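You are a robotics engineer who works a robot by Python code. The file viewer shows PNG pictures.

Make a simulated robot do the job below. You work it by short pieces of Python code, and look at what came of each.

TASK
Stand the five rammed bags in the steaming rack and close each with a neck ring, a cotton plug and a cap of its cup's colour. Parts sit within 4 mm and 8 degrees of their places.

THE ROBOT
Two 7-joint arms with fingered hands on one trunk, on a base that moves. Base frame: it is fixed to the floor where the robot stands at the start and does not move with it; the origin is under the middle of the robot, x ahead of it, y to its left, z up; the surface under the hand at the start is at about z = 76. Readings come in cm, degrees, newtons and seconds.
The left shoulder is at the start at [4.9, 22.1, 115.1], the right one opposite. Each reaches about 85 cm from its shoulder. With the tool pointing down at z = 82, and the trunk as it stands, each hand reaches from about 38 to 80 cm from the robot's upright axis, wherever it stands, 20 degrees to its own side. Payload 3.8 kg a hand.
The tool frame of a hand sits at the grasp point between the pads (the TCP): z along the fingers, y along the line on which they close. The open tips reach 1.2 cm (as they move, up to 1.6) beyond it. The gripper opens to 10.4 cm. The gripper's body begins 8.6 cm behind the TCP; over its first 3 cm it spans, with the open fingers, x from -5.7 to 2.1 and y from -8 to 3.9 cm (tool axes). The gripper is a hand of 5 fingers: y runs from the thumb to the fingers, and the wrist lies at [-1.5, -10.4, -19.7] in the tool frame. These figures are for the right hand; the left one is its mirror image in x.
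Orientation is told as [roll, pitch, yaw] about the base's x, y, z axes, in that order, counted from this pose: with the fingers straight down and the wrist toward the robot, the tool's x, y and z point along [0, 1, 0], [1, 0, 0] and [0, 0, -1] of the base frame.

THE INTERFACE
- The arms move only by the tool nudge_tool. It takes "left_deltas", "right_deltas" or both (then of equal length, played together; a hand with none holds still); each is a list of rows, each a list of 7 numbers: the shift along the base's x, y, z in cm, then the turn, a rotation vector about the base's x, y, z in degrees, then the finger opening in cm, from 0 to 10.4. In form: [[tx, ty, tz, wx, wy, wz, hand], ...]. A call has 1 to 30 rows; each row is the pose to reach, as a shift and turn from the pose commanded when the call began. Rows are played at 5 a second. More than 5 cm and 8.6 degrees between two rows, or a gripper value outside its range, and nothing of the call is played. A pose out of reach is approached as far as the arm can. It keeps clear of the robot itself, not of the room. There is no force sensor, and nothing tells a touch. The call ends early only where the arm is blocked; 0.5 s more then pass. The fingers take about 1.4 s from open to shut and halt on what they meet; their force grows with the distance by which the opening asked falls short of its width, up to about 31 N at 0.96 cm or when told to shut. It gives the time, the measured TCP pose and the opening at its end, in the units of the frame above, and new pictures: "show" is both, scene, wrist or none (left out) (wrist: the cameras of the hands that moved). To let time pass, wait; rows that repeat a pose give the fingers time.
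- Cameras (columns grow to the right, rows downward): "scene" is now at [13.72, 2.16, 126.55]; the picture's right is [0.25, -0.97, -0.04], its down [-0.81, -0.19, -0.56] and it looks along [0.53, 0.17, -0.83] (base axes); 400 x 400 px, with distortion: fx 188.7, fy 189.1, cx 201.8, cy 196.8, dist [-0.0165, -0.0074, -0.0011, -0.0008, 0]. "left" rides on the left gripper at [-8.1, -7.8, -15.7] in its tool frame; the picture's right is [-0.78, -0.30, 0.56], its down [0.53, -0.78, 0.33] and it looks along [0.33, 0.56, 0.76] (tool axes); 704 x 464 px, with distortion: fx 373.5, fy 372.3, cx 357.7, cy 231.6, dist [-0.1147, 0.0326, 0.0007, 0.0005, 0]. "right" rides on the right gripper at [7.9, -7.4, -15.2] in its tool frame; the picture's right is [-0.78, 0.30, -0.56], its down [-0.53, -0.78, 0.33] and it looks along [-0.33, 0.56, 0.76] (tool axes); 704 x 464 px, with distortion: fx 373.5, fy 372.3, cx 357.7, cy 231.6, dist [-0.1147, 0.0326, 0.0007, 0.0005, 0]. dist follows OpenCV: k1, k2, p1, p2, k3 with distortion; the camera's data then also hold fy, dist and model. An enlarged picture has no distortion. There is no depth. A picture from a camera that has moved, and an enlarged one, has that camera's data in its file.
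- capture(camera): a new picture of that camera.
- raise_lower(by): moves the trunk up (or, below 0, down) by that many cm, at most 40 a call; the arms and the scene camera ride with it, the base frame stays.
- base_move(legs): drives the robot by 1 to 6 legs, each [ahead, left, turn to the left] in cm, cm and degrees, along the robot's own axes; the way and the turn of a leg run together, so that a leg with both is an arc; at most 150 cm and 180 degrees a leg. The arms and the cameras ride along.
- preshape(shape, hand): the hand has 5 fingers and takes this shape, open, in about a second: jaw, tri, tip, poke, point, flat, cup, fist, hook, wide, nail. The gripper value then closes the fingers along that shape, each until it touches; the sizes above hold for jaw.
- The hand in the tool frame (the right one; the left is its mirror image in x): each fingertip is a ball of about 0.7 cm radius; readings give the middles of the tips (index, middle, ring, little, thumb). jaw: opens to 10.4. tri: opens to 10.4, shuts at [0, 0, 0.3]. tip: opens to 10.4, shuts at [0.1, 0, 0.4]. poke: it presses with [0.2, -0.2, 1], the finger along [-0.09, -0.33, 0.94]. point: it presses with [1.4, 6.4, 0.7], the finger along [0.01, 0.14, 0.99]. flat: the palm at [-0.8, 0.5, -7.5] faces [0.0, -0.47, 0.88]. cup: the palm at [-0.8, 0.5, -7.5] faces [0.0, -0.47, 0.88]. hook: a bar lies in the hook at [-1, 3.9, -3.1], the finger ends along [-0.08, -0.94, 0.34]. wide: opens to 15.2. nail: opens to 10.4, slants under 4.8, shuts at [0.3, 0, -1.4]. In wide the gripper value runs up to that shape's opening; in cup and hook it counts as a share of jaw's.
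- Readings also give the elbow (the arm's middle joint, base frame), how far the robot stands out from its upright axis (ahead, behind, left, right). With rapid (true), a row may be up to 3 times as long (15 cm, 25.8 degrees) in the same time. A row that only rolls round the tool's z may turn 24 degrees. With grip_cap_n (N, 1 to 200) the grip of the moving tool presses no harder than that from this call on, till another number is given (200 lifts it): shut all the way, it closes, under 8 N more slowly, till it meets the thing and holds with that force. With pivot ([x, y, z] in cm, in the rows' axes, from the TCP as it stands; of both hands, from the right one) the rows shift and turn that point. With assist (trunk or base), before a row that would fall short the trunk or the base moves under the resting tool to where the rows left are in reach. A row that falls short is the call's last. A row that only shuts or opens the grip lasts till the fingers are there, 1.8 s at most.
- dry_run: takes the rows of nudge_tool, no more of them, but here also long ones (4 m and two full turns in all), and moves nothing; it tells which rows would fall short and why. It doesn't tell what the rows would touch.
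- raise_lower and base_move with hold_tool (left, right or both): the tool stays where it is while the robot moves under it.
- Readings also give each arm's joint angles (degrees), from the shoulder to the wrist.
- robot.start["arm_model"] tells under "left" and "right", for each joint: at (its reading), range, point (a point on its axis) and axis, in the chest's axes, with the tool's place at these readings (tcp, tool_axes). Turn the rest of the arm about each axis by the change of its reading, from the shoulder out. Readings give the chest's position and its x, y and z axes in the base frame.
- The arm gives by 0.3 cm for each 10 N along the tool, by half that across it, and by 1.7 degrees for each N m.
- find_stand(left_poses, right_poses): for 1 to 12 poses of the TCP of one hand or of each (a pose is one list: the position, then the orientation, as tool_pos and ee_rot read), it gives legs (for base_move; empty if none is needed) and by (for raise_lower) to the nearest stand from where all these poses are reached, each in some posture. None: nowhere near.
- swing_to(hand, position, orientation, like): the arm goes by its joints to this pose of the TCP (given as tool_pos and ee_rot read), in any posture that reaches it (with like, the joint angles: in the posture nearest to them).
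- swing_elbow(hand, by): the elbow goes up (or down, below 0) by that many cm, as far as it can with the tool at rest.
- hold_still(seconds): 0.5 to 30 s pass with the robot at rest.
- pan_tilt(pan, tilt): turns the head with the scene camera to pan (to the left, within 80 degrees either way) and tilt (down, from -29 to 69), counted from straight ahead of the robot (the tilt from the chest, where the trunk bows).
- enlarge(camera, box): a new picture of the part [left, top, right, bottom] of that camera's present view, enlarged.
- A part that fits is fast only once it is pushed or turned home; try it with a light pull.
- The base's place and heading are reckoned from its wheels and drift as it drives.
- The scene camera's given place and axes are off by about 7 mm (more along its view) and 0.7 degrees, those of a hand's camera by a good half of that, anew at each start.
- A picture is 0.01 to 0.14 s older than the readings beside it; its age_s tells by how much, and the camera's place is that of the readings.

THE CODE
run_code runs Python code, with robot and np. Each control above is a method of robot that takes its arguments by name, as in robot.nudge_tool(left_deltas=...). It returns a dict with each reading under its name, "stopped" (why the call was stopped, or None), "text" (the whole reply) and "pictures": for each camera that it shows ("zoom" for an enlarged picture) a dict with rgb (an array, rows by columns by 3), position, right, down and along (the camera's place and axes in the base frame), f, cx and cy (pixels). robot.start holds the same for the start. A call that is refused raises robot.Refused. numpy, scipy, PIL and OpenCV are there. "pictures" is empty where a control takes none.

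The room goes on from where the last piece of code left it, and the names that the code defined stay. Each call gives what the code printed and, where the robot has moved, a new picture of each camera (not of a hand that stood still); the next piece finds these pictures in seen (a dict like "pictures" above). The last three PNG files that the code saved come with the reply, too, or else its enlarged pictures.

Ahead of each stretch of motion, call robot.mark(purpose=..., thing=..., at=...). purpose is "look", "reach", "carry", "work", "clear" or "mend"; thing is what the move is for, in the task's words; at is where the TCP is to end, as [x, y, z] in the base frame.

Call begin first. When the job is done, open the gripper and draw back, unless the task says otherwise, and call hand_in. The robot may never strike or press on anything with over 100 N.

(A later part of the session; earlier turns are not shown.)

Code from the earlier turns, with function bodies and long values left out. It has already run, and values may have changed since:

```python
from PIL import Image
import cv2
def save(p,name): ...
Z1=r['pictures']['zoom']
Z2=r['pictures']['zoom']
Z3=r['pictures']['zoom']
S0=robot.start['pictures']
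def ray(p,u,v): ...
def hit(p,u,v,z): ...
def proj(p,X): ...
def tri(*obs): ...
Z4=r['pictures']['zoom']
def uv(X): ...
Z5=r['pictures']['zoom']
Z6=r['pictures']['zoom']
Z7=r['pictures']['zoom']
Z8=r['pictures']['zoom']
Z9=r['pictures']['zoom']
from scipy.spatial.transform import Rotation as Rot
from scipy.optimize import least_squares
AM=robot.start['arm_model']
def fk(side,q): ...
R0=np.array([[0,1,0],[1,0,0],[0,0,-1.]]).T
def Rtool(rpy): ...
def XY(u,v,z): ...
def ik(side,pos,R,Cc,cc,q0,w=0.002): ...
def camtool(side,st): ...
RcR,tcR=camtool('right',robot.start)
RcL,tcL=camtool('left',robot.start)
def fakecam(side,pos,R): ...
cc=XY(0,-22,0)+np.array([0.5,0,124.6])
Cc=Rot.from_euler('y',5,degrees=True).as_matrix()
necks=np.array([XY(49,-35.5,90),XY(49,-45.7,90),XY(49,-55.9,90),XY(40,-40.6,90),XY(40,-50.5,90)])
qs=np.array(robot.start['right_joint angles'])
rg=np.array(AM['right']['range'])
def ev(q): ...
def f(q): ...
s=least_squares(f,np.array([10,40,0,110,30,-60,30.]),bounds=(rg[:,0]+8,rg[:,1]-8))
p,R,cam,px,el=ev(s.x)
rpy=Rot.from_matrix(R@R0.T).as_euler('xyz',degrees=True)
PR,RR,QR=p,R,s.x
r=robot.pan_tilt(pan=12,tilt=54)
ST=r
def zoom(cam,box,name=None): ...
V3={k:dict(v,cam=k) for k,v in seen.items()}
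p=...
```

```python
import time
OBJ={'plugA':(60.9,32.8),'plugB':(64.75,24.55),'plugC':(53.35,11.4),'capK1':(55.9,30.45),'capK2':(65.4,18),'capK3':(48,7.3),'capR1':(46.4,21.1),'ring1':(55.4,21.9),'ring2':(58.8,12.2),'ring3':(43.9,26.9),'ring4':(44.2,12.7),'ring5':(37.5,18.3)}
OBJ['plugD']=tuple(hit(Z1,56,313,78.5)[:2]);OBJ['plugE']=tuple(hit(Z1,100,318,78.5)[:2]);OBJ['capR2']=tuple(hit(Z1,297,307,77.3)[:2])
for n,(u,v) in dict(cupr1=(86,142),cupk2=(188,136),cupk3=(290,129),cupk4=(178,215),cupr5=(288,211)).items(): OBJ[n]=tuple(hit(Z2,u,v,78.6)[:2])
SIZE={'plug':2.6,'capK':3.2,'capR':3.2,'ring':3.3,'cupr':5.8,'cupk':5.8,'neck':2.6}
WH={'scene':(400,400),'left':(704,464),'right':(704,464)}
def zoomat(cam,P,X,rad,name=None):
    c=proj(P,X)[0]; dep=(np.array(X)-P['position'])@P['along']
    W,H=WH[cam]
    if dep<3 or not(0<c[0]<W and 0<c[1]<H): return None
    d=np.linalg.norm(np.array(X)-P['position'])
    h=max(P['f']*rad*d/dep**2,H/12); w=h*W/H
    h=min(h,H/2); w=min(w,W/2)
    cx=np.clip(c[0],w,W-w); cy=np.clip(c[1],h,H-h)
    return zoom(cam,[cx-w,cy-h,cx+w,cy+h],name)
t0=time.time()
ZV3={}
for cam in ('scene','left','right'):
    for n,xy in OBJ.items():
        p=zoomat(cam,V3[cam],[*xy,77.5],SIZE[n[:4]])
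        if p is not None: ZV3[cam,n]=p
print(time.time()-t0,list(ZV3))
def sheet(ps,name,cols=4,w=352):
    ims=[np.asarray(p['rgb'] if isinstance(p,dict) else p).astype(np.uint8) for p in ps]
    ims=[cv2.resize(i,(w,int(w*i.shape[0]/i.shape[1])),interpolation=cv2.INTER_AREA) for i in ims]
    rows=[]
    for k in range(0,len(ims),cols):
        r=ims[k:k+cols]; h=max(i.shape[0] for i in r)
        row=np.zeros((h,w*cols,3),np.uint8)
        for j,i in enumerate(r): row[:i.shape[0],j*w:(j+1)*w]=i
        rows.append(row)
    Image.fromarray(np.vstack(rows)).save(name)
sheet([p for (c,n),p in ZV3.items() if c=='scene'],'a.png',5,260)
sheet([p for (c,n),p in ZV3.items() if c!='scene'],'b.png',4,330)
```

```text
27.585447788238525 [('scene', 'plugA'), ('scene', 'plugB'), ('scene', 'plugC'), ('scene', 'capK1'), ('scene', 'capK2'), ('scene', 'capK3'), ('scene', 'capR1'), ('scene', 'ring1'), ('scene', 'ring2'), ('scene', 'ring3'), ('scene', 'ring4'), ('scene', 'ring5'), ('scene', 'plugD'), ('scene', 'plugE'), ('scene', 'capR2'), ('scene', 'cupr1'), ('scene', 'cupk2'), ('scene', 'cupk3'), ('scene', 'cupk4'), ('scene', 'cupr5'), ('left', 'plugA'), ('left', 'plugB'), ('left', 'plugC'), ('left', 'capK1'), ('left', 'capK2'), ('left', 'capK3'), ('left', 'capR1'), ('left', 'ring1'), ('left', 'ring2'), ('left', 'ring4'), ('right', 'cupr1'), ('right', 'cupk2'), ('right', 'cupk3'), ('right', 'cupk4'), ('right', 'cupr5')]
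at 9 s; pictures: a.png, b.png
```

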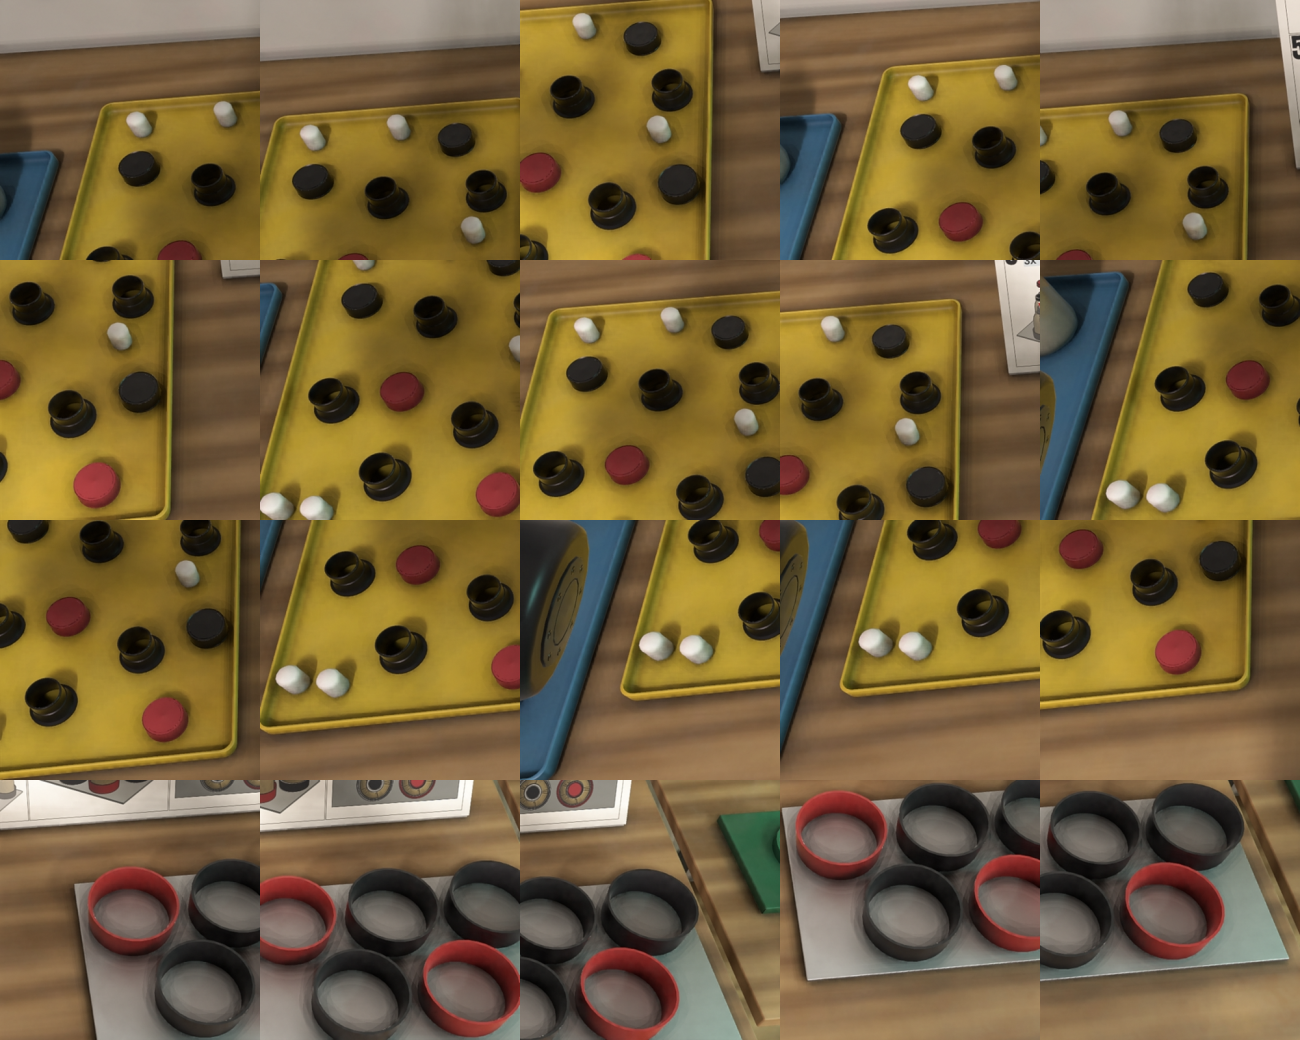

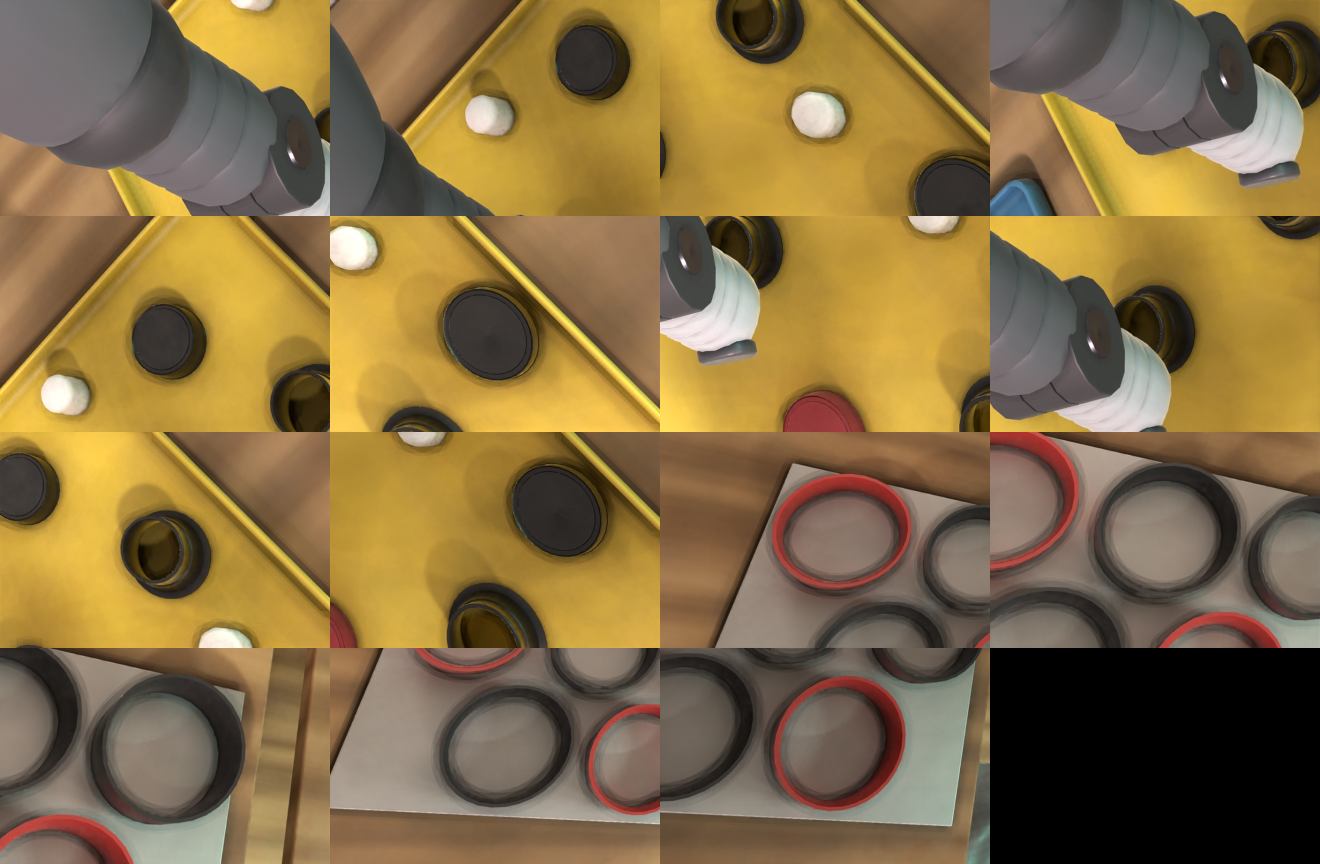

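```python
from scipy.spatial.transform import Slerp
CMD={'left':[np.array([54.95,6.3,110.5]),Rtool([0,0,0.35]),10.4],'right':[np.array([54.2,-33.0,117.65]),Rtool([0.1,-0.1,0.35]),10.4]}
LOG=[]
def dense(side,wps,blend=6):
    # wps: list of (pos,R,grip[,blend]) ; returns dense samples
    P=[CMD[side][0]]+[np.array(w[0],float) for w in wps]; Rs=[CMD[side][1]]+[w[1] for w in wps]; G=[CMD[side][2]]+[w[2] for w in wps]
    rv=[Rot.from_matrix(R@Rs[0].T).as_rotvec(degrees=True) for R in Rs]
    X=[np.r_[p,r*5/8.6,g*0.01] for p,r,g in zip(P,rv,G)]
    B=[0]+[w[3] if len(w)>3 else blend for w in wps]
    ln=lambda d:max(np.linalg.norm(d[:3]),np.linalg.norm(d[3:6]),1e-6)
    out=[X[0]]
    for i in range(1,len(X)-1):
        la,lb=ln(X[i]-X[i-1]),ln(X[i+1]-X[i])
        ba=min(B[i],la*(0.5 if i>1 else 0.9)); bb=min(B[i],lb*(0.5 if i<len(X)-2 else 0.9))
        a=X[i]+(X[i-1]-X[i])*ba/la; b=X[i]+(X[i+1]-X[i])*bb/lb
        out+=list(np.linspace(out[-1],a,30)[1:])
        out+=[(1-t)**2*a+2*t*(1-t)*X[i]+t*t*b for t in np.linspace(0,1,30)[1:]]
    out+=list(np.linspace(out[-1],X[-1],30)[1:]); out=np.array(out)
    s=np.r_[0,np.cumsum([ln(d) for d in np.diff(out,axis=0)])]
    return out,s
def profile(L,vmax,acc,n=None,vend=None):
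    vend=vend or acc*0.6
    for N in range(1,200):
        k=np.arange(N); v=np.minimum(np.minimum(acc*(k+0.7),vend+acc*(N-1-k)),vmax)
        if v.sum()>=L and (n is None or N>=n): break
    return np.cumsum(v)/v.sum()*L
def rows_for(side,wps,vmax=4.6,acc=1.3,n=None,blend=6,vend=None):
    out,s=dense(side,wps,blend); ss=profile(s[-1],vmax,acc,n,vend)
    X=np.stack([np.interp(ss,s,out[:,j]) for j in range(7)],1); X[-1]=out[-1]
    return np.c_[X[:,:3]-CMD[side][0],X[:,3:6]*8.6/5,np.clip(X[:,6]*100,0,10.4)]
def play(L=None,Rr=None,show='none',**kw):
    global ST
    a={}
    if L is not None: a['left_deltas']=np.asarray(L).round(4).tolist()
    if Rr is not None: a['right_deltas']=np.asarray(Rr).round(4).tolist()
    if show!='none': a['show']=show
    r=robot.nudge_tool(**a,**kw); ST=r
    for s,rows in (('left',L),('right',Rr)):
        if rows is not None:
            e=np.asarray(rows)[-1]; CMD[s]=[CMD[s][0]+e[:3],Rot.from_rotvec(e[3:6],degrees=True).as_matrix()@CMD[s][1],float(e[6])]
    LOG.append((CMD['left'][0].copy(),CMD['left'][1].copy(),{k:v for k,v in r.items() if k not in('pictures','text')}))
    d=np.array(r['left_tool_pos'])-CMD['left'][0]; dr=Rot.from_matrix(Rtool(r['left_ee_rot'])@CMD['left'][1].T).as_rotvec(degrees=True)
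    print('t',r['time'],'L',r['left_tool_pos'],r['left_ee_rot'],'gap',r['left_finger_gap'],'dev',d,dr,'stopped',r['stopped'])
    if r['stopped']: print(r['text']); raise RuntimeError('stopped')
    return r
def go(wps,show='none',vmax=4.6,acc=1.3,blend=6,vend=None,**kw):
    rows=rows_for('left',wps,vmax,acc,None,blend,vend)
    assert len(rows)<=30,len(rows)
    return play(rows,show=show,**kw)
def Y(yaw): return Rtool([0,0,yaw])
robot.mark(purpose='reach',thing='rammed bag',at=[47.3,44.3,97])
r=robot.preshape(shape='tri',hand='left'); print(r['text']); ST=r
WL=[([47.3,44.3,97],Y(50),6.5)]; WR=[(PR,RR,10.4)]
L=rows_for('left',WL); Rr=rows_for('right',WR); n=max(len(L),len(Rr)); L=rows_for('left',WL,n=n); Rr=rows_for('right',WR,n=n)
print(n,robot.dry_run(left_deltas=L.tolist(),right_deltas=Rr.tolist())['text'])
```

```text
time: 9.6
left_tool_pos: [54.95, 6.36, 110.5]
left_ee_rot: [0.0, -0.2, 0.5]
left_finger_gap: 10.21
left_shape: tri
left_fingertips: [[-0.88, 5.83, 0.33], [0.97, 5.82, 0.33], [2.48, -0.75, -5.08], [3.69, -0.94, -5.57], [0.03, -5.87, 0.17]]
left_joint angles: [35.8, 31.5, -3.7, 119.2, 32.8, -108.7, 18.6]
left_elbow: [24.75, 16.18, 105.31]
right_tool_pos: [54.17, -32.94, 117.68]
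right_ee_rot: [0.1, -0.2, 0.4]
right_finger_gap: 10.38
right_shape: jaw
right_fingertips: [[0.6, 5.76, 0.29], [-1.05, 5.91, 0.38], [-2.74, 5.87, 0.0], [-4.3, 5.72, -1.94], [0.03, -5.87, 0.16]]
right_joint angles: [65.7, 29.9, -35.9, 116.1, 43.0, -115.1, 48.2]
right_elbow: [33.47, -55.92, 114.68]
trunk travel left (down, up): [-31.9, 13.8]
robot x, y, heading: [6.68, -20.69, 0.3]
stands out: [56.2, 37.4, 44.4, 42.5]
chest position: [4.96, -21.05, 124.79]
chest axes: [[0.9986, 0.0059, -0.0517], [-0.0059, 1.0, 0.0], [0.0517, 0.0003, 0.9987]]
head pan, tilt: [12.0, 54.1]
13 every row is in reach
left fingertips at the last pose, as now bent (base frame): [[51.6, 48.1, 96.7], [50.4, 49.3, 96.6], [44.8, 45.2, 102.0], [43.9, 45.9, 102.6], [43.5, 39.7, 96.8]]
right fingertips at the last pose, as now bent (base frame): [[47.3, -58.8, 94.1], [46.7, -59.2, 92.5], [46.0, -60.1, 91.2], [45.0, -62.2, 90.6], [36.3, -56.6, 97.7]]
at 10 s; pictures: scene
```

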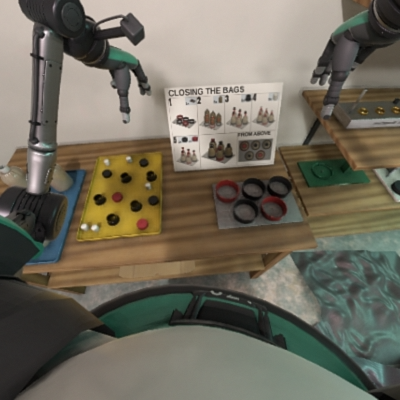

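```python
robot.mark(purpose='reach',thing='rammed bag',at=[47.3,44.3,97])
r=play(L,Rr,show='both'); print(r['text'])
V4={k:dict(v,cam=k) for k,v in r['pictures'].items()}
print('right dev',np.array(r['right_tool_pos'])-CMD['right'][0])
for s in ('left','right'): print(camtool(s,r)[1])
```

```text
t 13.5 L [47.32, 44.33, 96.75] [0.2, 0.0, 50.1] gap 6.41 dev [ 0.02  0.03 -0.25] [0.13 0.15 0.1 ] stopped None
time: 13.5
left_tool_pos: [47.32, 44.33, 96.75]
left_ee_rot: [0.2, 0.0, 50.1]
left_finger_gap: 6.41
left_shape: tri
left_fingertips: [[-0.85, 3.97, 0.44], [0.87, 3.93, 0.38], [2.54, -0.68, -5.49], [3.69, -0.78, -6.26], [-0.02, -3.98, 0.34]]
left_joint angles: [6.9, 43.2, 32.6, 90.3, 22.0, -81.3, 22.0]
left_elbow: [12.37, 22.16, 104.43]
right_tool_pos: [41.47, -58.06, 95.63]
right_ee_rot: [68.6, 20.4, -12.8]
right_finger_gap: 10.37
right_shape: jaw
right_fingertips: [[0.6, 5.76, 0.29], [-1.05, 5.91, 0.38], [-2.74, 5.87, 0.0], [-4.3, 5.72, -1.94], [0.03, -5.87, 0.16]]
right_joint angles: [-23.6, 31.0, 40.0, 104.7, 97.6, -76.2, 22.8]
right_elbow: [0.3, -60.13, 102.16]
left joints allow a turn about the tool's z of: [100.0, -110.0]
right joints allow a turn about the tool's z of: [130.0, -110.0]
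trunk travel left (down, up): [-31.9, 13.8]
robot x, y, heading: [6.68, -20.69, 0.3]
stands out: [46.3, 37.4, 71.6, 60.2]
chest position: [4.93, -21.05, 124.84]
chest axes: [[0.9987, 0.0059, -0.0511], [-0.0059, 1.0, 0.0], [0.0511, 0.0003, 0.9987]]
head pan, tilt: [12.0, 54.1]
right dev [-0.22 -0.04  0.03]
[ -8.1   -7.79 -15.66]
[  7.93  -7.54 -15.16]
at 14 s; pictures: scene, right, left
```

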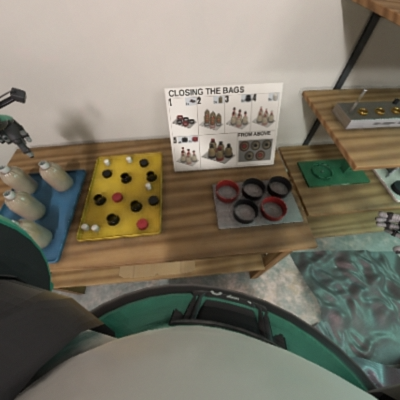

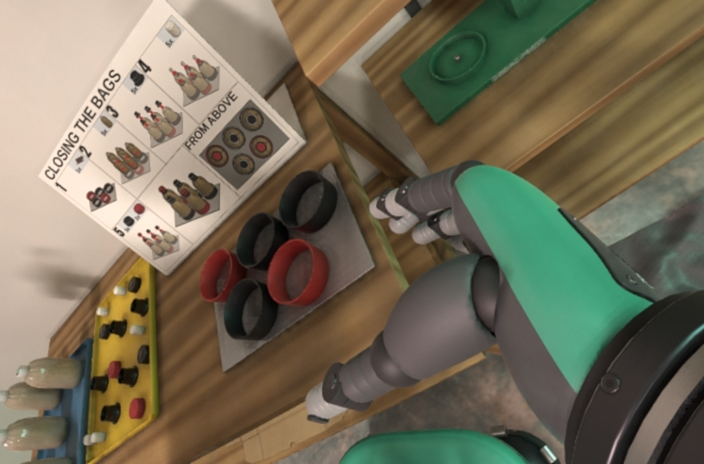

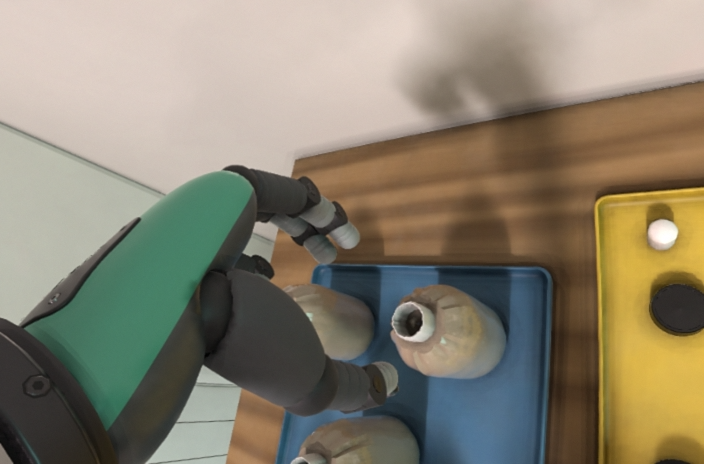

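```python
BAG={'b1':XY(58.5,28,0)[:2],'b2':XY(58.5,42,0)[:2],'b3':XY(47,35,0)[:2],'b4':XY(35.5,29,0)[:2],'b5':XY(35,42,0)[:2]}
ZV4={}
ZV4['l_neck']=zoom('left',[355,282,473,360]); ZV4['l_bag']=zoom('left',[350,265,530,385]); ZV4['l_tray']=zoom('left',[520,205,704,345])
ZV4['l_tips']=zoom('left',[270,200,388,278]); ZV4['l_thumb']=zoom('left',[315,345,433,423]); ZV4['l_b3']=zoom('left',[270,365,430,464])
ZV4['s_bags']=zoom('scene',[0,135,85,220]); ZV4['s_bags2']=zoom('scene',[0,185,70,255]); ZV4['s_hand']=zoom('scene',[0,105,67,172])
ZV4['s_tray1']=zoom('scene',[90,148,160,218]);ZV4['s_tray2']=zoom('scene',[76,178,162,244]);ZV4['s_rack']=zoom('scene',[210,160,296,232])
ZV4['r_rack']=zoom('right',[150,160,400,350]); ZV4['r_tray']=zoom('right',[10,270,230,455]); ZV4['r_bags']=zoom('right',[0,345,150,464])
sheet([ZV4[k] for k in ZV4 if k[0]=='l'],'a.png',2,704); sheet([ZV4[k] for k in ZV4 if k[0]=='s'],'b.png',3,400); sheet([ZV4[k] for k in ZV4 if k[0]=='r'],'c.png',2,600)
print({k:(p['rgb'].shape,p['f']) for k,p in ZV4.items()})
```

```text
{'l_neck': ((461, 704, 3), 2120.9), 'l_bag': ((461, 704, 3), 1357.0), 'l_tray': ((461, 704, 3), 1120.2), 'l_tips': ((461, 704, 3), 2184.7), 'l_thumb': ((461, 704, 3), 2058.5), 'l_b3': ((461, 704, 3), 1566.5), 's_bags': ((400, 400, 3), 830.4), 's_bags2': ((400, 400, 3), 995.8), 's_hand': ((400, 400, 3), 1026.3), 's_tray1': ((400, 400, 3), 1067.2), 's_tray2': ((400, 400, 3), 865.2), 's_rack': ((400, 400, 3), 869.8), 'r_rack': ((461, 704, 3), 864.3), 'r_tray': ((461, 704, 3), 822.5), 'r_bags': ((461, 704, 3), 1231.3)}
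at 14 s; pictures: a.png, b.png, c.png
```

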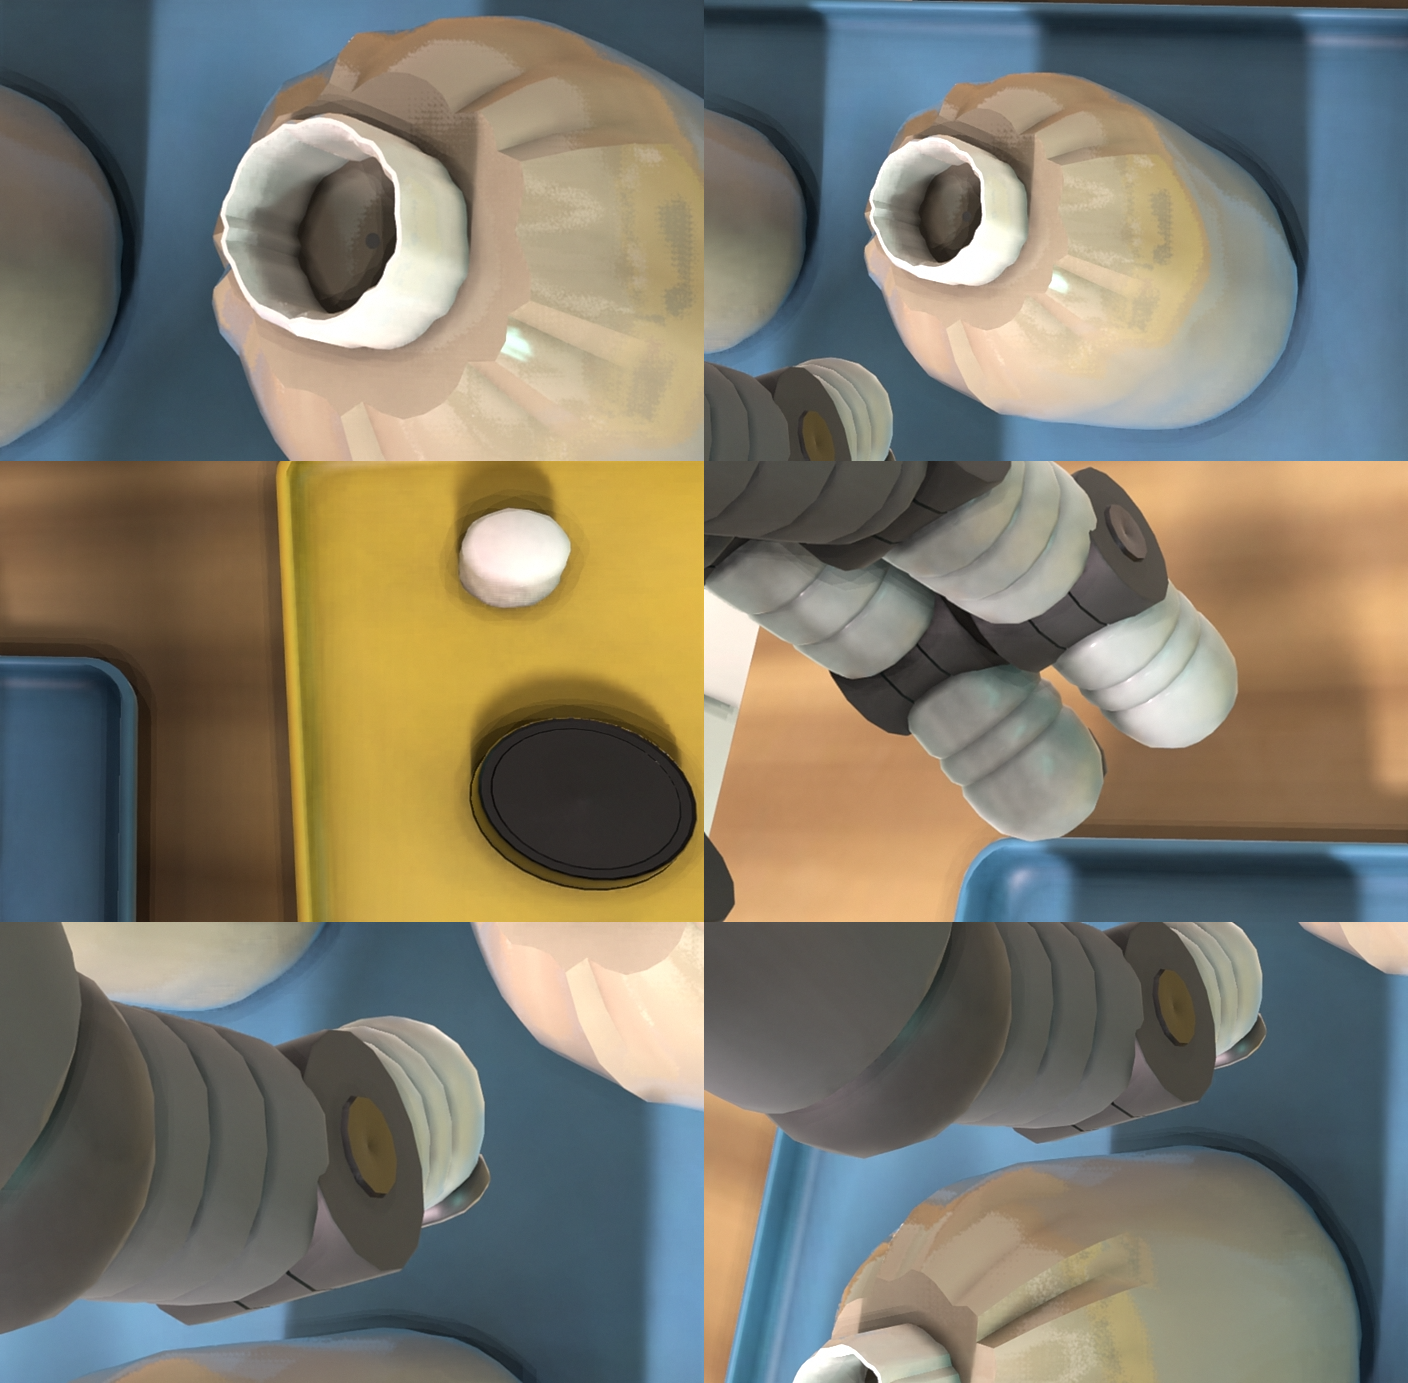

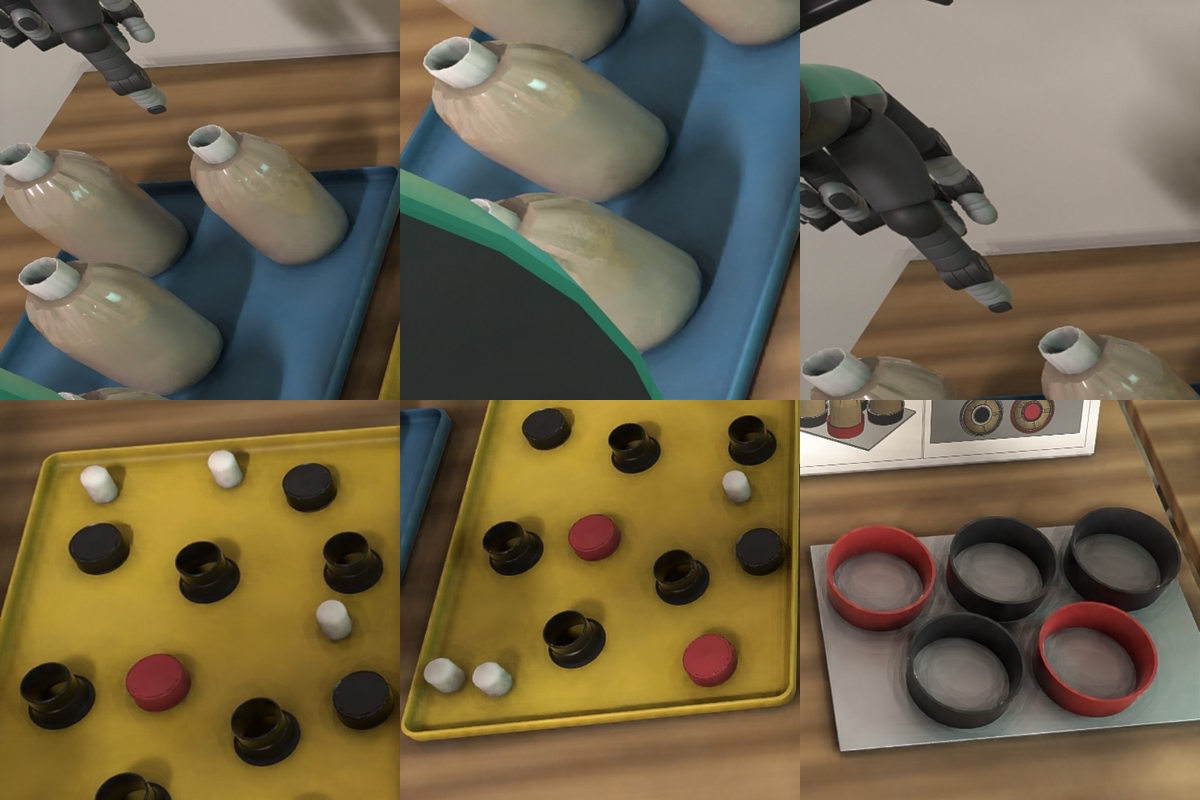

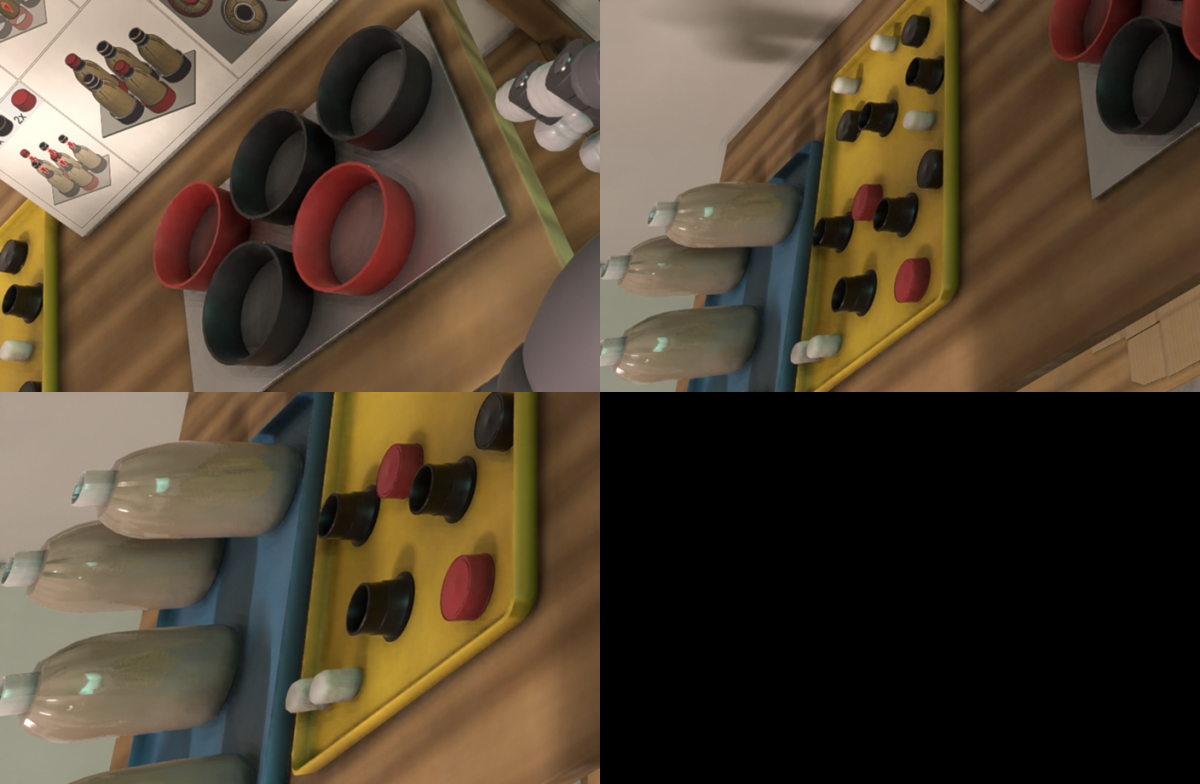

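```python
from scipy.ndimage import map_coordinates,gaussian_filter
SH=dict(zt=75.6,zr=75.6,zb=75.6,pr=1.03,ph=2.9,pc=0.25,cr=2.1,ch=1.5,rf=2.25,rhf=0.3,r1=1.75,r2=1.7,rh=2.5,ur=4.45,uh=3.0,nr=1.37,n0=12.0,n1=13.9,bR=3.65,bs=9.0,bb=0.6,bt=2.3,bm=3.2)
def prof(kind,S):
    if kind=='plug': return np.array([(S['pr']-S['pc'],0),(S['pr'],S['pc']),(S['pr'],S['ph']-S['pc']),(S['pr']-S['pc'],S['ph'])])
    if kind=='cap': return np.array([(S['cr'],0),(S['cr'],S['ch']-0.12),(S['cr']-0.12,S['ch'])])
    if kind=='ring': return np.array([(S['rf'],0),(S['rf'],S['rhf']),(S['r1'],S['rhf']+0.05),(S['r2'],S['rh'])])
    if kind=='cup': return np.array([(S['ur'],0),(S['ur'],S['uh'])])
    if kind=='neck': return np.array([(S['nr'],S['n0']),(S['nr'],S['n1'])])
    if kind=='ntop': return np.array([(S['nr']-0.03,S['n1']-0.001),(S['nr']-0.03,S['n1'])])
    if kind=='body': return np.array([(S['bR']-S['bb'],0),(S['bR'],S['bb']*1.3),(S['bR'],S['bs']),(S['bm'],(S['bs']+S['n0'])/2+0.3),(S['bt'],S['n0'])])
def zbase(kind,S): return S['zr'] if kind=='cup' else S['zb'] if kind in('neck','ntop','body') else S['zt']
def Rcam(p): 
    M=np.array([p['right'],p['down'],p['along']],float).T; u,_,vt=np.linalg.svd(M); return u@vt
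def withpose(p,pos,M):
    q=dict(p); q.update(position=pos,right=M[:,0],down=M[:,1],along=M[:,2]); return q
def camrays(p,px):
    px=np.asarray(px,float)
    if p.get('dist') is not None:
        K=np.array([[p['f'],0,p['cx']],[0,p.get('fy',p['f']),p['cy']],[0,0,1.]])
        xy=cv2.undistortPointsIter(px[:,None,:],K,np.array(p['dist'],float),None,None,(3,30,1e-9))[:,0]
    else: xy=(px-[p['cx'],p['cy']])/[p['f'],p.get('fy',p['f'])]
    d=np.c_[xy,np.ones(len(xy))]; return d/np.linalg.norm(d,axis=1)[:,None]
def silres(o,D,pr):
    # o: camera place in the object's frame, D: rays in it
    k=D[:,:2]/D[:,2:3]; a=o[:2]-k*o[2]; kk=(k*k).sum(1)+1e-12; z0=-(a*k).sum(1)/kk
    dm=np.linalg.norm(a+k*z0[:,None],axis=1); best=np.full(len(D),1e9); kn=np.sqrt(kk)
    for (ra,za),(rb,zb) in zip(pr[:-1],pr[1:]):
        m=(rb-ra)/(zb-za); s=np.clip(m/kn,-0.9999,0.9999)
        z=np.clip(z0+dm/kn*s/np.sqrt(1-s*s),za,zb)
        best=np.minimum(best,np.linalg.norm(a+k*z[:,None],axis=1)-(ra+m*(z-za)))
    return best
ANG=np.linspace(0,2*np.pi,96,endpoint=False)
def contour(p,c,pr,A=None,n=64):
    A=np.eye(3) if A is None else A
    cs=[proj(p,np.c_[r*np.cos(ANG),r*np.sin(ANG),np.full(96,z)]@A.T+c) for r,z in pr]
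    al=np.vstack(cs); lo=al.min(0); sc=500/(al.max(0)-lo).max(); im=np.zeros((520,520),np.uint8)
    for a,b in zip(cs[:-1],cs[1:]):
        cv2.fillConvexPoly(im,cv2.convexHull(np.round(((np.vstack([a,b])-lo)*sc+10)*16).astype(np.int32)),255,cv2.LINE_8,4)
    ct=max(cv2.findContours(im,cv2.RETR_EXTERNAL,cv2.CHAIN_APPROX_NONE)[0],key=len)[:,0].astype(float)
    ct=gaussian_filter(ct,(5,0),mode='wrap'); t=np.roll(ct,-3,0)-np.roll(ct,3,0); t/=np.linalg.norm(t,axis=1)[:,None]
    i=np.linspace(0,len(ct),n,endpoint=False).astype(int)
    return (ct[i]-10)/sc+lo, np.c_[t[i,1],-t[i,0]]
def grads(p):
    if '_g' not in p or p['_g'][2] is not p['rgb']:
        im=gaussian_filter(np.sqrt(np.asarray(p['rgb'],float)*255),(0.9,0.9,0)); gy,gx=np.gradient(im,axis=(0,1)); p['_g']=(gx.astype(np.float32),gy.astype(np.float32),p['rgb'])
    return p['_g']
def gn(p,P,N):
    gx,gy,_=grads(p); sh=P.shape[:-1]; P=P.reshape(-1,2); N=np.broadcast_to(N,sh+(2,)).reshape(-1,2)
    g=[map_coordinates(gx[...,c],P.T[::-1],order=1)*N[:,0]+map_coordinates(gy[...,c],P.T[::-1],order=1)*N[:,1] for c in range(3)]
    return np.linalg.norm(g,axis=0).reshape(sh)
def edges(p,q,c,pr,A=None,shift=0.0,win=0.15,n=64,thr=2.0,keep=None):
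    # p: picture, q: the same with the corrected pose
    P,N=contour(q,c,pr,A,n); s=p['f']/max((np.array(c)+(np.eye(3) if A is None else A)[:,2]*pr[-1,1]-q['position'])@q['along'],3)
    H,W=p['rgb'].shape[:2]
    if keep is not None: m=keep(P); P,N=P[m],N[m]
    if shift>0:
        st=max(1.0,s*shift/22); g=np.arange(-s*shift,s*shift+.1,st); G=np.stack(np.meshgrid(g,g),-1).reshape(-1,2)
        sc=np.minimum(np.maximum.reduce([gn(p,P[None]+G[:,None]+N[None]*k*max(st,s*0.04),N[None]) for k in(-1,0,1)]),14).mean(1); P=P+G[sc.argmax()]
    w=max(win*s,2.0); t=np.arange(-w,w+.01,0.25); g=gn(p,P[:,None]+N[:,None]*t[None,:,None],N[:,None])
    i=(g*(1-0.3*(t/w)**2)).argmax(1); E=P+N*t[i][:,None]; gm=g[np.arange(len(i)),i]
    ok=(i>0)&(i<len(t)-1)&(gm>thr)&(E[:,0]>2)&(E[:,1]>2)&(E[:,0]<W-3)&(E[:,1]<H-3)
    return E[ok]
# views
VIEWS={}
def addview(vid,cam,p,frame='B'): VIEWS[vid]=dict(cam=cam,pos=np.array(p['position'],float),R=Rcam(p),frame=frame,e=np.zeros(6))
MOUNT={k:np.zeros(6) for k in('scene','left','right')}; DRIFT=np.zeros(6)
def vpose(vid,e=None,m=None,dr=None):
    v=VIEWS[vid]; x=(v['e'] if e is None else e)+(MOUNT[v['cam']] if m is None else m)
    pos=v['pos']+v['R']@x[:3]; R=v['R']@Rot.from_rotvec(x[3:],degrees=True).as_matrix()
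    if v['frame']=='A':
        dr=DRIFT if dr is None else dr; Q=Rot.from_rotvec(dr[3:],degrees=True).as_matrix(); pos=Q@pos+dr[:3]; R=Q@R
    return pos,R
addview('s0','scene',S0['scene'],'A');addview('s1','scene',Z4,'A');addview('s2','scene',Z8,'A');addview('l0','left',S0['left'],'A');addview('r0','right',S0['right'],'A')
addview('s3','scene',V3['scene']);addview('l3','left',V3['left']);addview('r3','right',V3['right']);addview('s4','scene',V4['scene']);addview('l4','left',V4['left']);addview('r4','right',V4['right'])
POS={k:np.array(v,float) for k,v in OBJ.items()}; POS.update({k:np.array(v) for k,v in BAG.items()})
def kindof(n): return 'plug' if n[:4]=='plug' else 'cap' if n[:3]=='cap' else 'ring' if n[:4]=='ring' else 'cup'
tray=[n for n in OBJ if n[:3]!='cup']; cups=[n for n in OBJ if n[:3]=='cup']
REQ=[]
def req(vid,p,names,kind=None):
    for n in names: REQ.append((vid,p,n,kind or kindof(n)))
req('s0',Z1,tray); req('s0',Z2,cups); req('s1',Z6,['plugD','plugE','ring3','ring5','capR1']); req('s1',Z5,['b1'],'neck'); req('s1',Z5,['b1'],'body');req('s2',Z8,['cupr1','cupr5','cupk4'])
req('l0',Z3,[n for n in tray if n not in('plugD','plugE','capR2')]); req('l0',Z7,['b1'],'neck'); req('r0',Z9,['cupr1','cupk2'])
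for n in ['plugB','plugC','capK2','capK3','ring2']: req('l3',ZV3['left',n],[n])
for n in cups: req('r3',ZV3['right',n],[n])
for n in OBJ: req('s3',ZV3['scene',n],[n])
req('l4',ZV4['l_neck'],['b1'],'neck');req('l4',ZV4['l_bag'],['b1'],'body');req('l4',ZV4['l_tray'],['plugA','capK1'])
req('s4',ZV4['s_bags'],['b1','b2','b3'],'neck');req('s4',ZV4['s_bags'],['b1','b3'],'body');req('s4',ZV4['s_tray1'],['plugA','plugB','plugC','capK1','capK2','ring1','ring2']);req('s4',ZV4['s_tray2'],['plugD','plugE','ring3','ring4','ring5','capR1','capR2','capK3']);req('s4',ZV4['s_rack'],cups)
req('r4',ZV4['r_rack'],['cupr5','cupk3','cupk4','cupr1']);req('r4',ZV4['r_tray'],['plugA','plugB','plugC','ring2','capK2']);req('r4',ZV4['r_bags'],['capR2','ring5','ring4']);req('r4',ZV4['r_bags'],['b1'],'neck');req('r4',ZV4['r_bags'],['b1'],'body')
def extract(shift,win,reqs=None):
    O=[]
    for vid,p,n,kind in (reqs or REQ):
        q=withpose(p,*vpose(vid)); E=edges(p,q,np.r_[POS[n],zbase(kind,SH)],prof(kind,SH),shift=shift,win=win*(1.5 if kind=='body' else 1),n=48)
        if len(E)>8: O.append(dict(vid=vid,p=p,n=n,kind=kind,E=E,D=camrays(p,E)))
    return O
def crop(p,q,c,pr,E,A=None,size=200):
    P,_=contour(q,c,pr,A,200); m=(P.max(0)+P.min(0))/2; h=(P.max(0)-P.min(0)).max()*0.7; s=size/2/h
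    M=np.array([[s,0,size/2-s*m[0]],[0,s,size/2-s*m[1]]]); im=cv2.warpAffine(np.asarray(p['rgb']).astype(np.uint8),M,(size,size),flags=cv2.INTER_CUBIC)
    cv2.polylines(im,[np.round(((P-m)*s+size/2)*16).astype(np.int32)],True,(0,255,0),1,cv2.LINE_AA,4)
    for e in (E-m)*s+size/2: cv2.circle(im,(int(e[0]*16),int(e[1]*16)),20,(255,0,255),-1,cv2.LINE_AA,4)
    return im
def showobs(O,name,cols=12,size=130):
    ims=[]
    for o in O:
        im=crop(o['p'],withpose(o['p'],*vpose(o['vid'])),np.r_[POS[o['n']],zbase(o['kind'],SH)],prof(o['kind'],SH),o['E'],size=size)
        cv2.putText(im,o['vid']+' '+o['n'],(2,11),0,0.4,(255,255,255),1); ims.append(im)
    sheet(ims,name,cols,size)
t0=time.time(); OB=extract(1.3,0.2); print(len(OB),time.time()-t0); showobs(OB,'a.png')
```

```text
118 12.990065574645996
at 14 s; pictures: a.png
```

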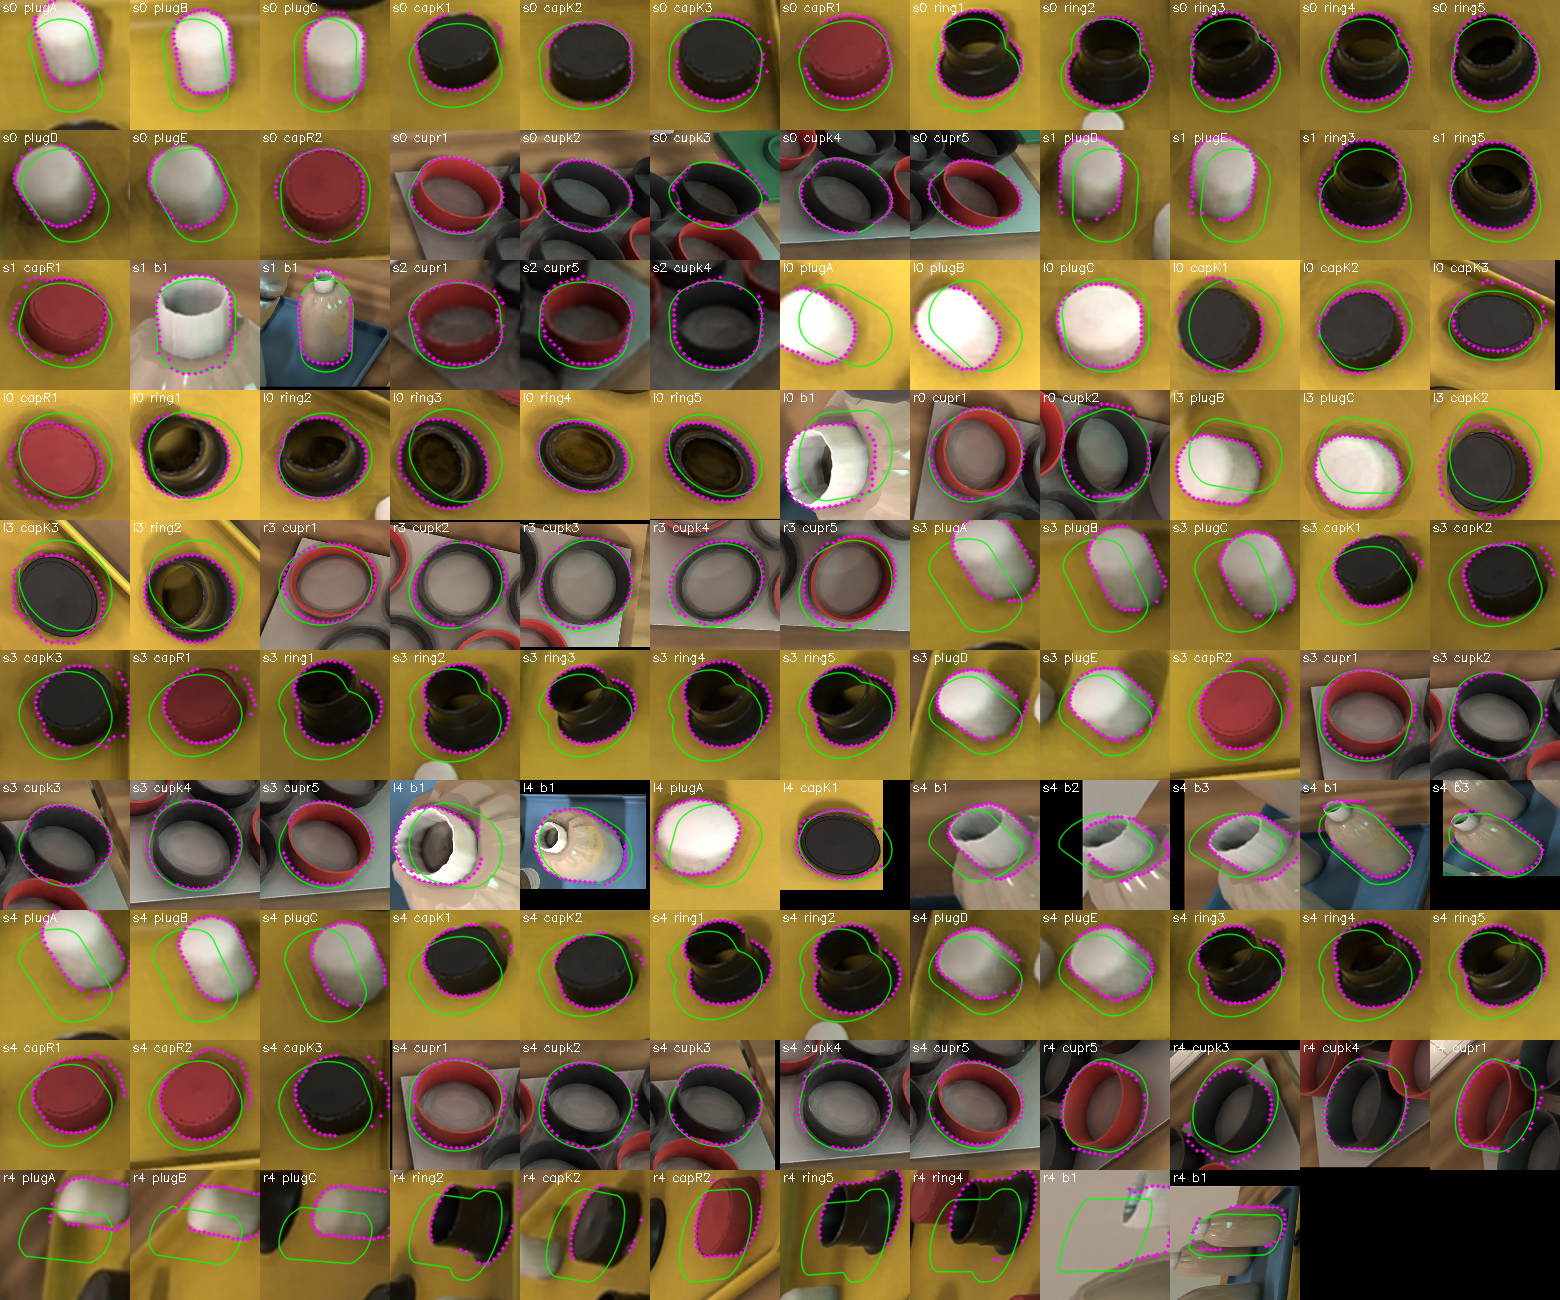

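```python
KP={'plug':['zt','pr','ph','pc'],'cap':['zt','cr','ch'],'ring':['zt','rf','rhf','r1','r2','rh'],'cup':['zr','ur','uh'],'neck':['zb','nr','n0','n1'],'ntop':['zb','nr','n1'],'body':['zb','bR','bs','bb','bt','bm','n0']}
SH0=dict(SH); SHS={k:0.5 for k in SH}; SHS.update(zt=1.5,zr=1.5,zb=1.5,rhf=0.1,pc=0.1,bb=0.2,n1=1,n0=1)
VS={'scene':[0.1]*3+[0.12]*3,'left':[0.08]*3+[0.12]*3,'right':[0.08]*3+[0.12]*3}
MS={'scene':[0.4,0.4,0.6,0.4,0.4,0.4],'left':[0.25,0.25,0.35,0.25,0.25,0.25],'right':[0.25,0.25,0.35,0.25,0.25,0.25]}
EXTRA=[]
def obsres(o,pos,R,xy,S):
    c=np.r_[xy,zbase(o['kind'],S)]; return silres(pos-c,o['D']@R.T,prof(o['kind'],S))
def ba(O,its=6,sc=(0.15,0.1,0.06,0.04,0.04,0.04),verbose=True):
    global DRIFT,COV,IDX
    vids=list(VIEWS); names=sorted({o['n'] for o in O}); IDX={};k=0
    for key,n in [(('v',v),6) for v in vids]+[(('m',c),6) for c in MOUNT]+[(('d',0),6)]+[(('p',n),2) for n in names]+[(('s',s),1) for s in SH]:
        IDX[key]=np.arange(k,k+n); k+=n
    for it in range(its):
        H=np.zeros((k,k)); g=np.zeros(k); cache={}
        def prior(ix,x,s):
            w=1/np.array(s,float)**2; H[ix,ix]+=w; g[ix]+=w*x
        for v in vids: prior(IDX['v',v],VIEWS[v]['e'],VS[VIEWS[v]['cam']])
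        for c in MOUNT: prior(IDX['m',c],MOUNT[c],MS[c])
        prior(IDX['d',0],DRIFT,[1,1,0.03,0.02,0.02,1])
        for s in SH: prior(IDX['s',s],np.array([SH[s]-SH0[s]]),[SHS[s]])
        for n in names: prior(IDX['p',n],np.zeros(2),[5,5])
        h=1e-3; E6=np.eye(6)*h
        for o in O:
            v=o['vid']
            if v not in cache: cache[v]=(vpose(v),[vpose(v,e=VIEWS[v]['e']+d) for d in E6],[vpose(v,dr=DRIFT+d) for d in E6] if VIEWS[v]['frame']=='A' else None)
            (pos,R),pv,pd=cache[v]; xy=POS[o['n']]; r0=obsres(o,pos,R,xy,SH)
            Jv=[(obsres(o,a,b,xy,SH)-r0)/h for a,b in pv]; J=Jv+Jv; ix=list(IDX['v',v])+list(IDX['m',VIEWS[v]['cam']])
            if pd: J+=[(obsres(o,a,b,xy,SH)-r0)/h for a,b in pd]; ix+=list(IDX['d',0])
            J+=[(obsres(o,pos,R,xy+d,SH)-r0)/h for d in np.eye(2)*h]; ix+=list(IDX['p',o['n']])
            for s in KP[o['kind']]: J.append((obsres(o,pos,R,xy,{**SH,s:SH[s]+h})-r0)/h); ix+=list(IDX['s',s])
            J=np.array(J).T; c=sc[min(it,len(sc)-1)]*(2 if o['kind']=='body' else 1); sig=0.12*(2.5 if o['kind']=='body' else 1)
            w=1/(1+(r0/c)**2)/sig**2; o['r']=r0
            H[np.ix_(ix,ix)]+=J.T@(J*w[:,None]); g[ix]+=J.T@(w*r0)
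        for fn,keys in EXTRA: fn(H,g)
        dx=-np.linalg.solve(H,g)
        for v in vids: VIEWS[v]['e']=VIEWS[v]['e']+dx[IDX['v',v]]
        for c in MOUNT: MOUNT[c]=MOUNT[c]+dx[IDX['m',c]]
        DRIFT=DRIFT+dx[IDX['d',0]]
        for n in names: POS[n]=POS[n]+dx[IDX['p',n]]
        for s in SH: SH[s]+=dx[IDX['s',s]][0]
    COV=np.linalg.inv(H)
    if verbose:
        sd=np.sqrt(np.diag(COV)); print('median res',np.median(np.abs(np.concatenate([o['r'] for o in O]))))
        for c in MOUNT: print(c,MOUNT[c],sd[IDX['m',c]])
        print('drift',DRIFT); print({s:round(float(v),2) for s,v in SH.items()})
        for v in vids: print(v,VIEWS[v]['e'],end='; ')
        print(); print({n:POS[n].round(2).tolist() for n in names})
ba(OB,8,(0.6,0.4,0.25,0.15,0.1,0.08),False)
OB=extract(0.4,0.15); ba(OB,6,verbose=False)
OB=extract(0,0.13); ba(OB,6); showobs(OB,'a.png')
```

```text
median res 0.020621678128805776
scene [-0.36 -0.09 -0.24 -0.3  -0.16 -0.36] [0.11 0.13 0.14 0.08 0.1  0.11]
left [ 0.29 -0.08  0.19  0.03  0.04  0.06] [0.13 0.14 0.14 0.13 0.13 0.12]
right [-0.32  0.03 -0.94 -0.18 -0.37 -0.46] [0.13 0.17 0.15 0.1  0.11 0.12]
drift [-0.05 -0.23 -0.    0.    0.   -0.02]
{'zt': 76.13, 'zr': 76.52, 'zb': 76.08, 'pr': 0.97, 'ph': 2.57, 'pc': 0.35, 'cr': 1.87, 'ch': 1.44, 'rf': 2.11, 'rhf': 0.19, 'r1': 1.62, 'r2': 1.54, 'rh': 2.42, 'ur': 4.25, 'uh': 2.87, 'nr': 1.28, 'n0': 11.37, 'n1': 13.13, 'bR': 3.56, 'bs': 8.6, 'bb': 0.66, 'bt': 2.83, 'bm': 3.02}
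s0 [ 0.03 -0.03  0.01 -0.    0.02 -0.04]; s1 [ 0.06  0.01 -0.01 -0.01  0.06 -0.03]; s2 [ 0.02  0.02 -0.04 -0.03  0.04  0.04]; l0 [-0.    0.05  0.02 -0.08 -0.04  0.11]; r0 [ 0.01 -0.01 -0.01  0.02  0.02 -0.02]; s3 [-0.04 -0.03  0.02 -0.02 -0.08  0.  ]; l3 [ 0.04 -0.04  0.02  0.08  0.03 -0.06]; r3 [-0.04  0.02  0.03 -0.03 -0.07  0.02]; s4 [-0.1   0.04  0.01  0.04 -0.05 -0.02]; l4 [-0.   -0.02 -0.03  0.01  0.02 -0.03]; r4 [ 0.   -0.01 -0.07 -0.03 -0.04 -0.11]; 
{'b1': [47.16, 44.99], 'b2': [42.25, 57.62], 'b3': [33.68, 47.87], 'capK1': [55.79, 30.62], 'capK2': [64.64, 17.97], 'capK3': [47.76, 7.32], 'capR1': [46.12, 21.13], 'capR2': [37.91, 7.6], 'cupk2': [60.06, -28.22], 'cupk3': [63.13, -37.75], 'cupk4': [50.01, -26.24], 'cupr1': [57.01, -18.77], 'cupr5': [53.08, -35.75], 'plugA': [61.1, 33.17], 'plugB': [64.55, 24.57], 'plugC': [53.12, 11.29], 'plugD': [32.29, 26.07], 'plugE': [32.78, 22.42], 'ring1': [55.29, 21.94], 'ring2': [58.32, 12.18], 'ring3': [43.66, 27.13], 'ring4': [44.08, 12.68], 'ring5': [37.27, 18.43]}
at 14 s; pictures: a.png
```

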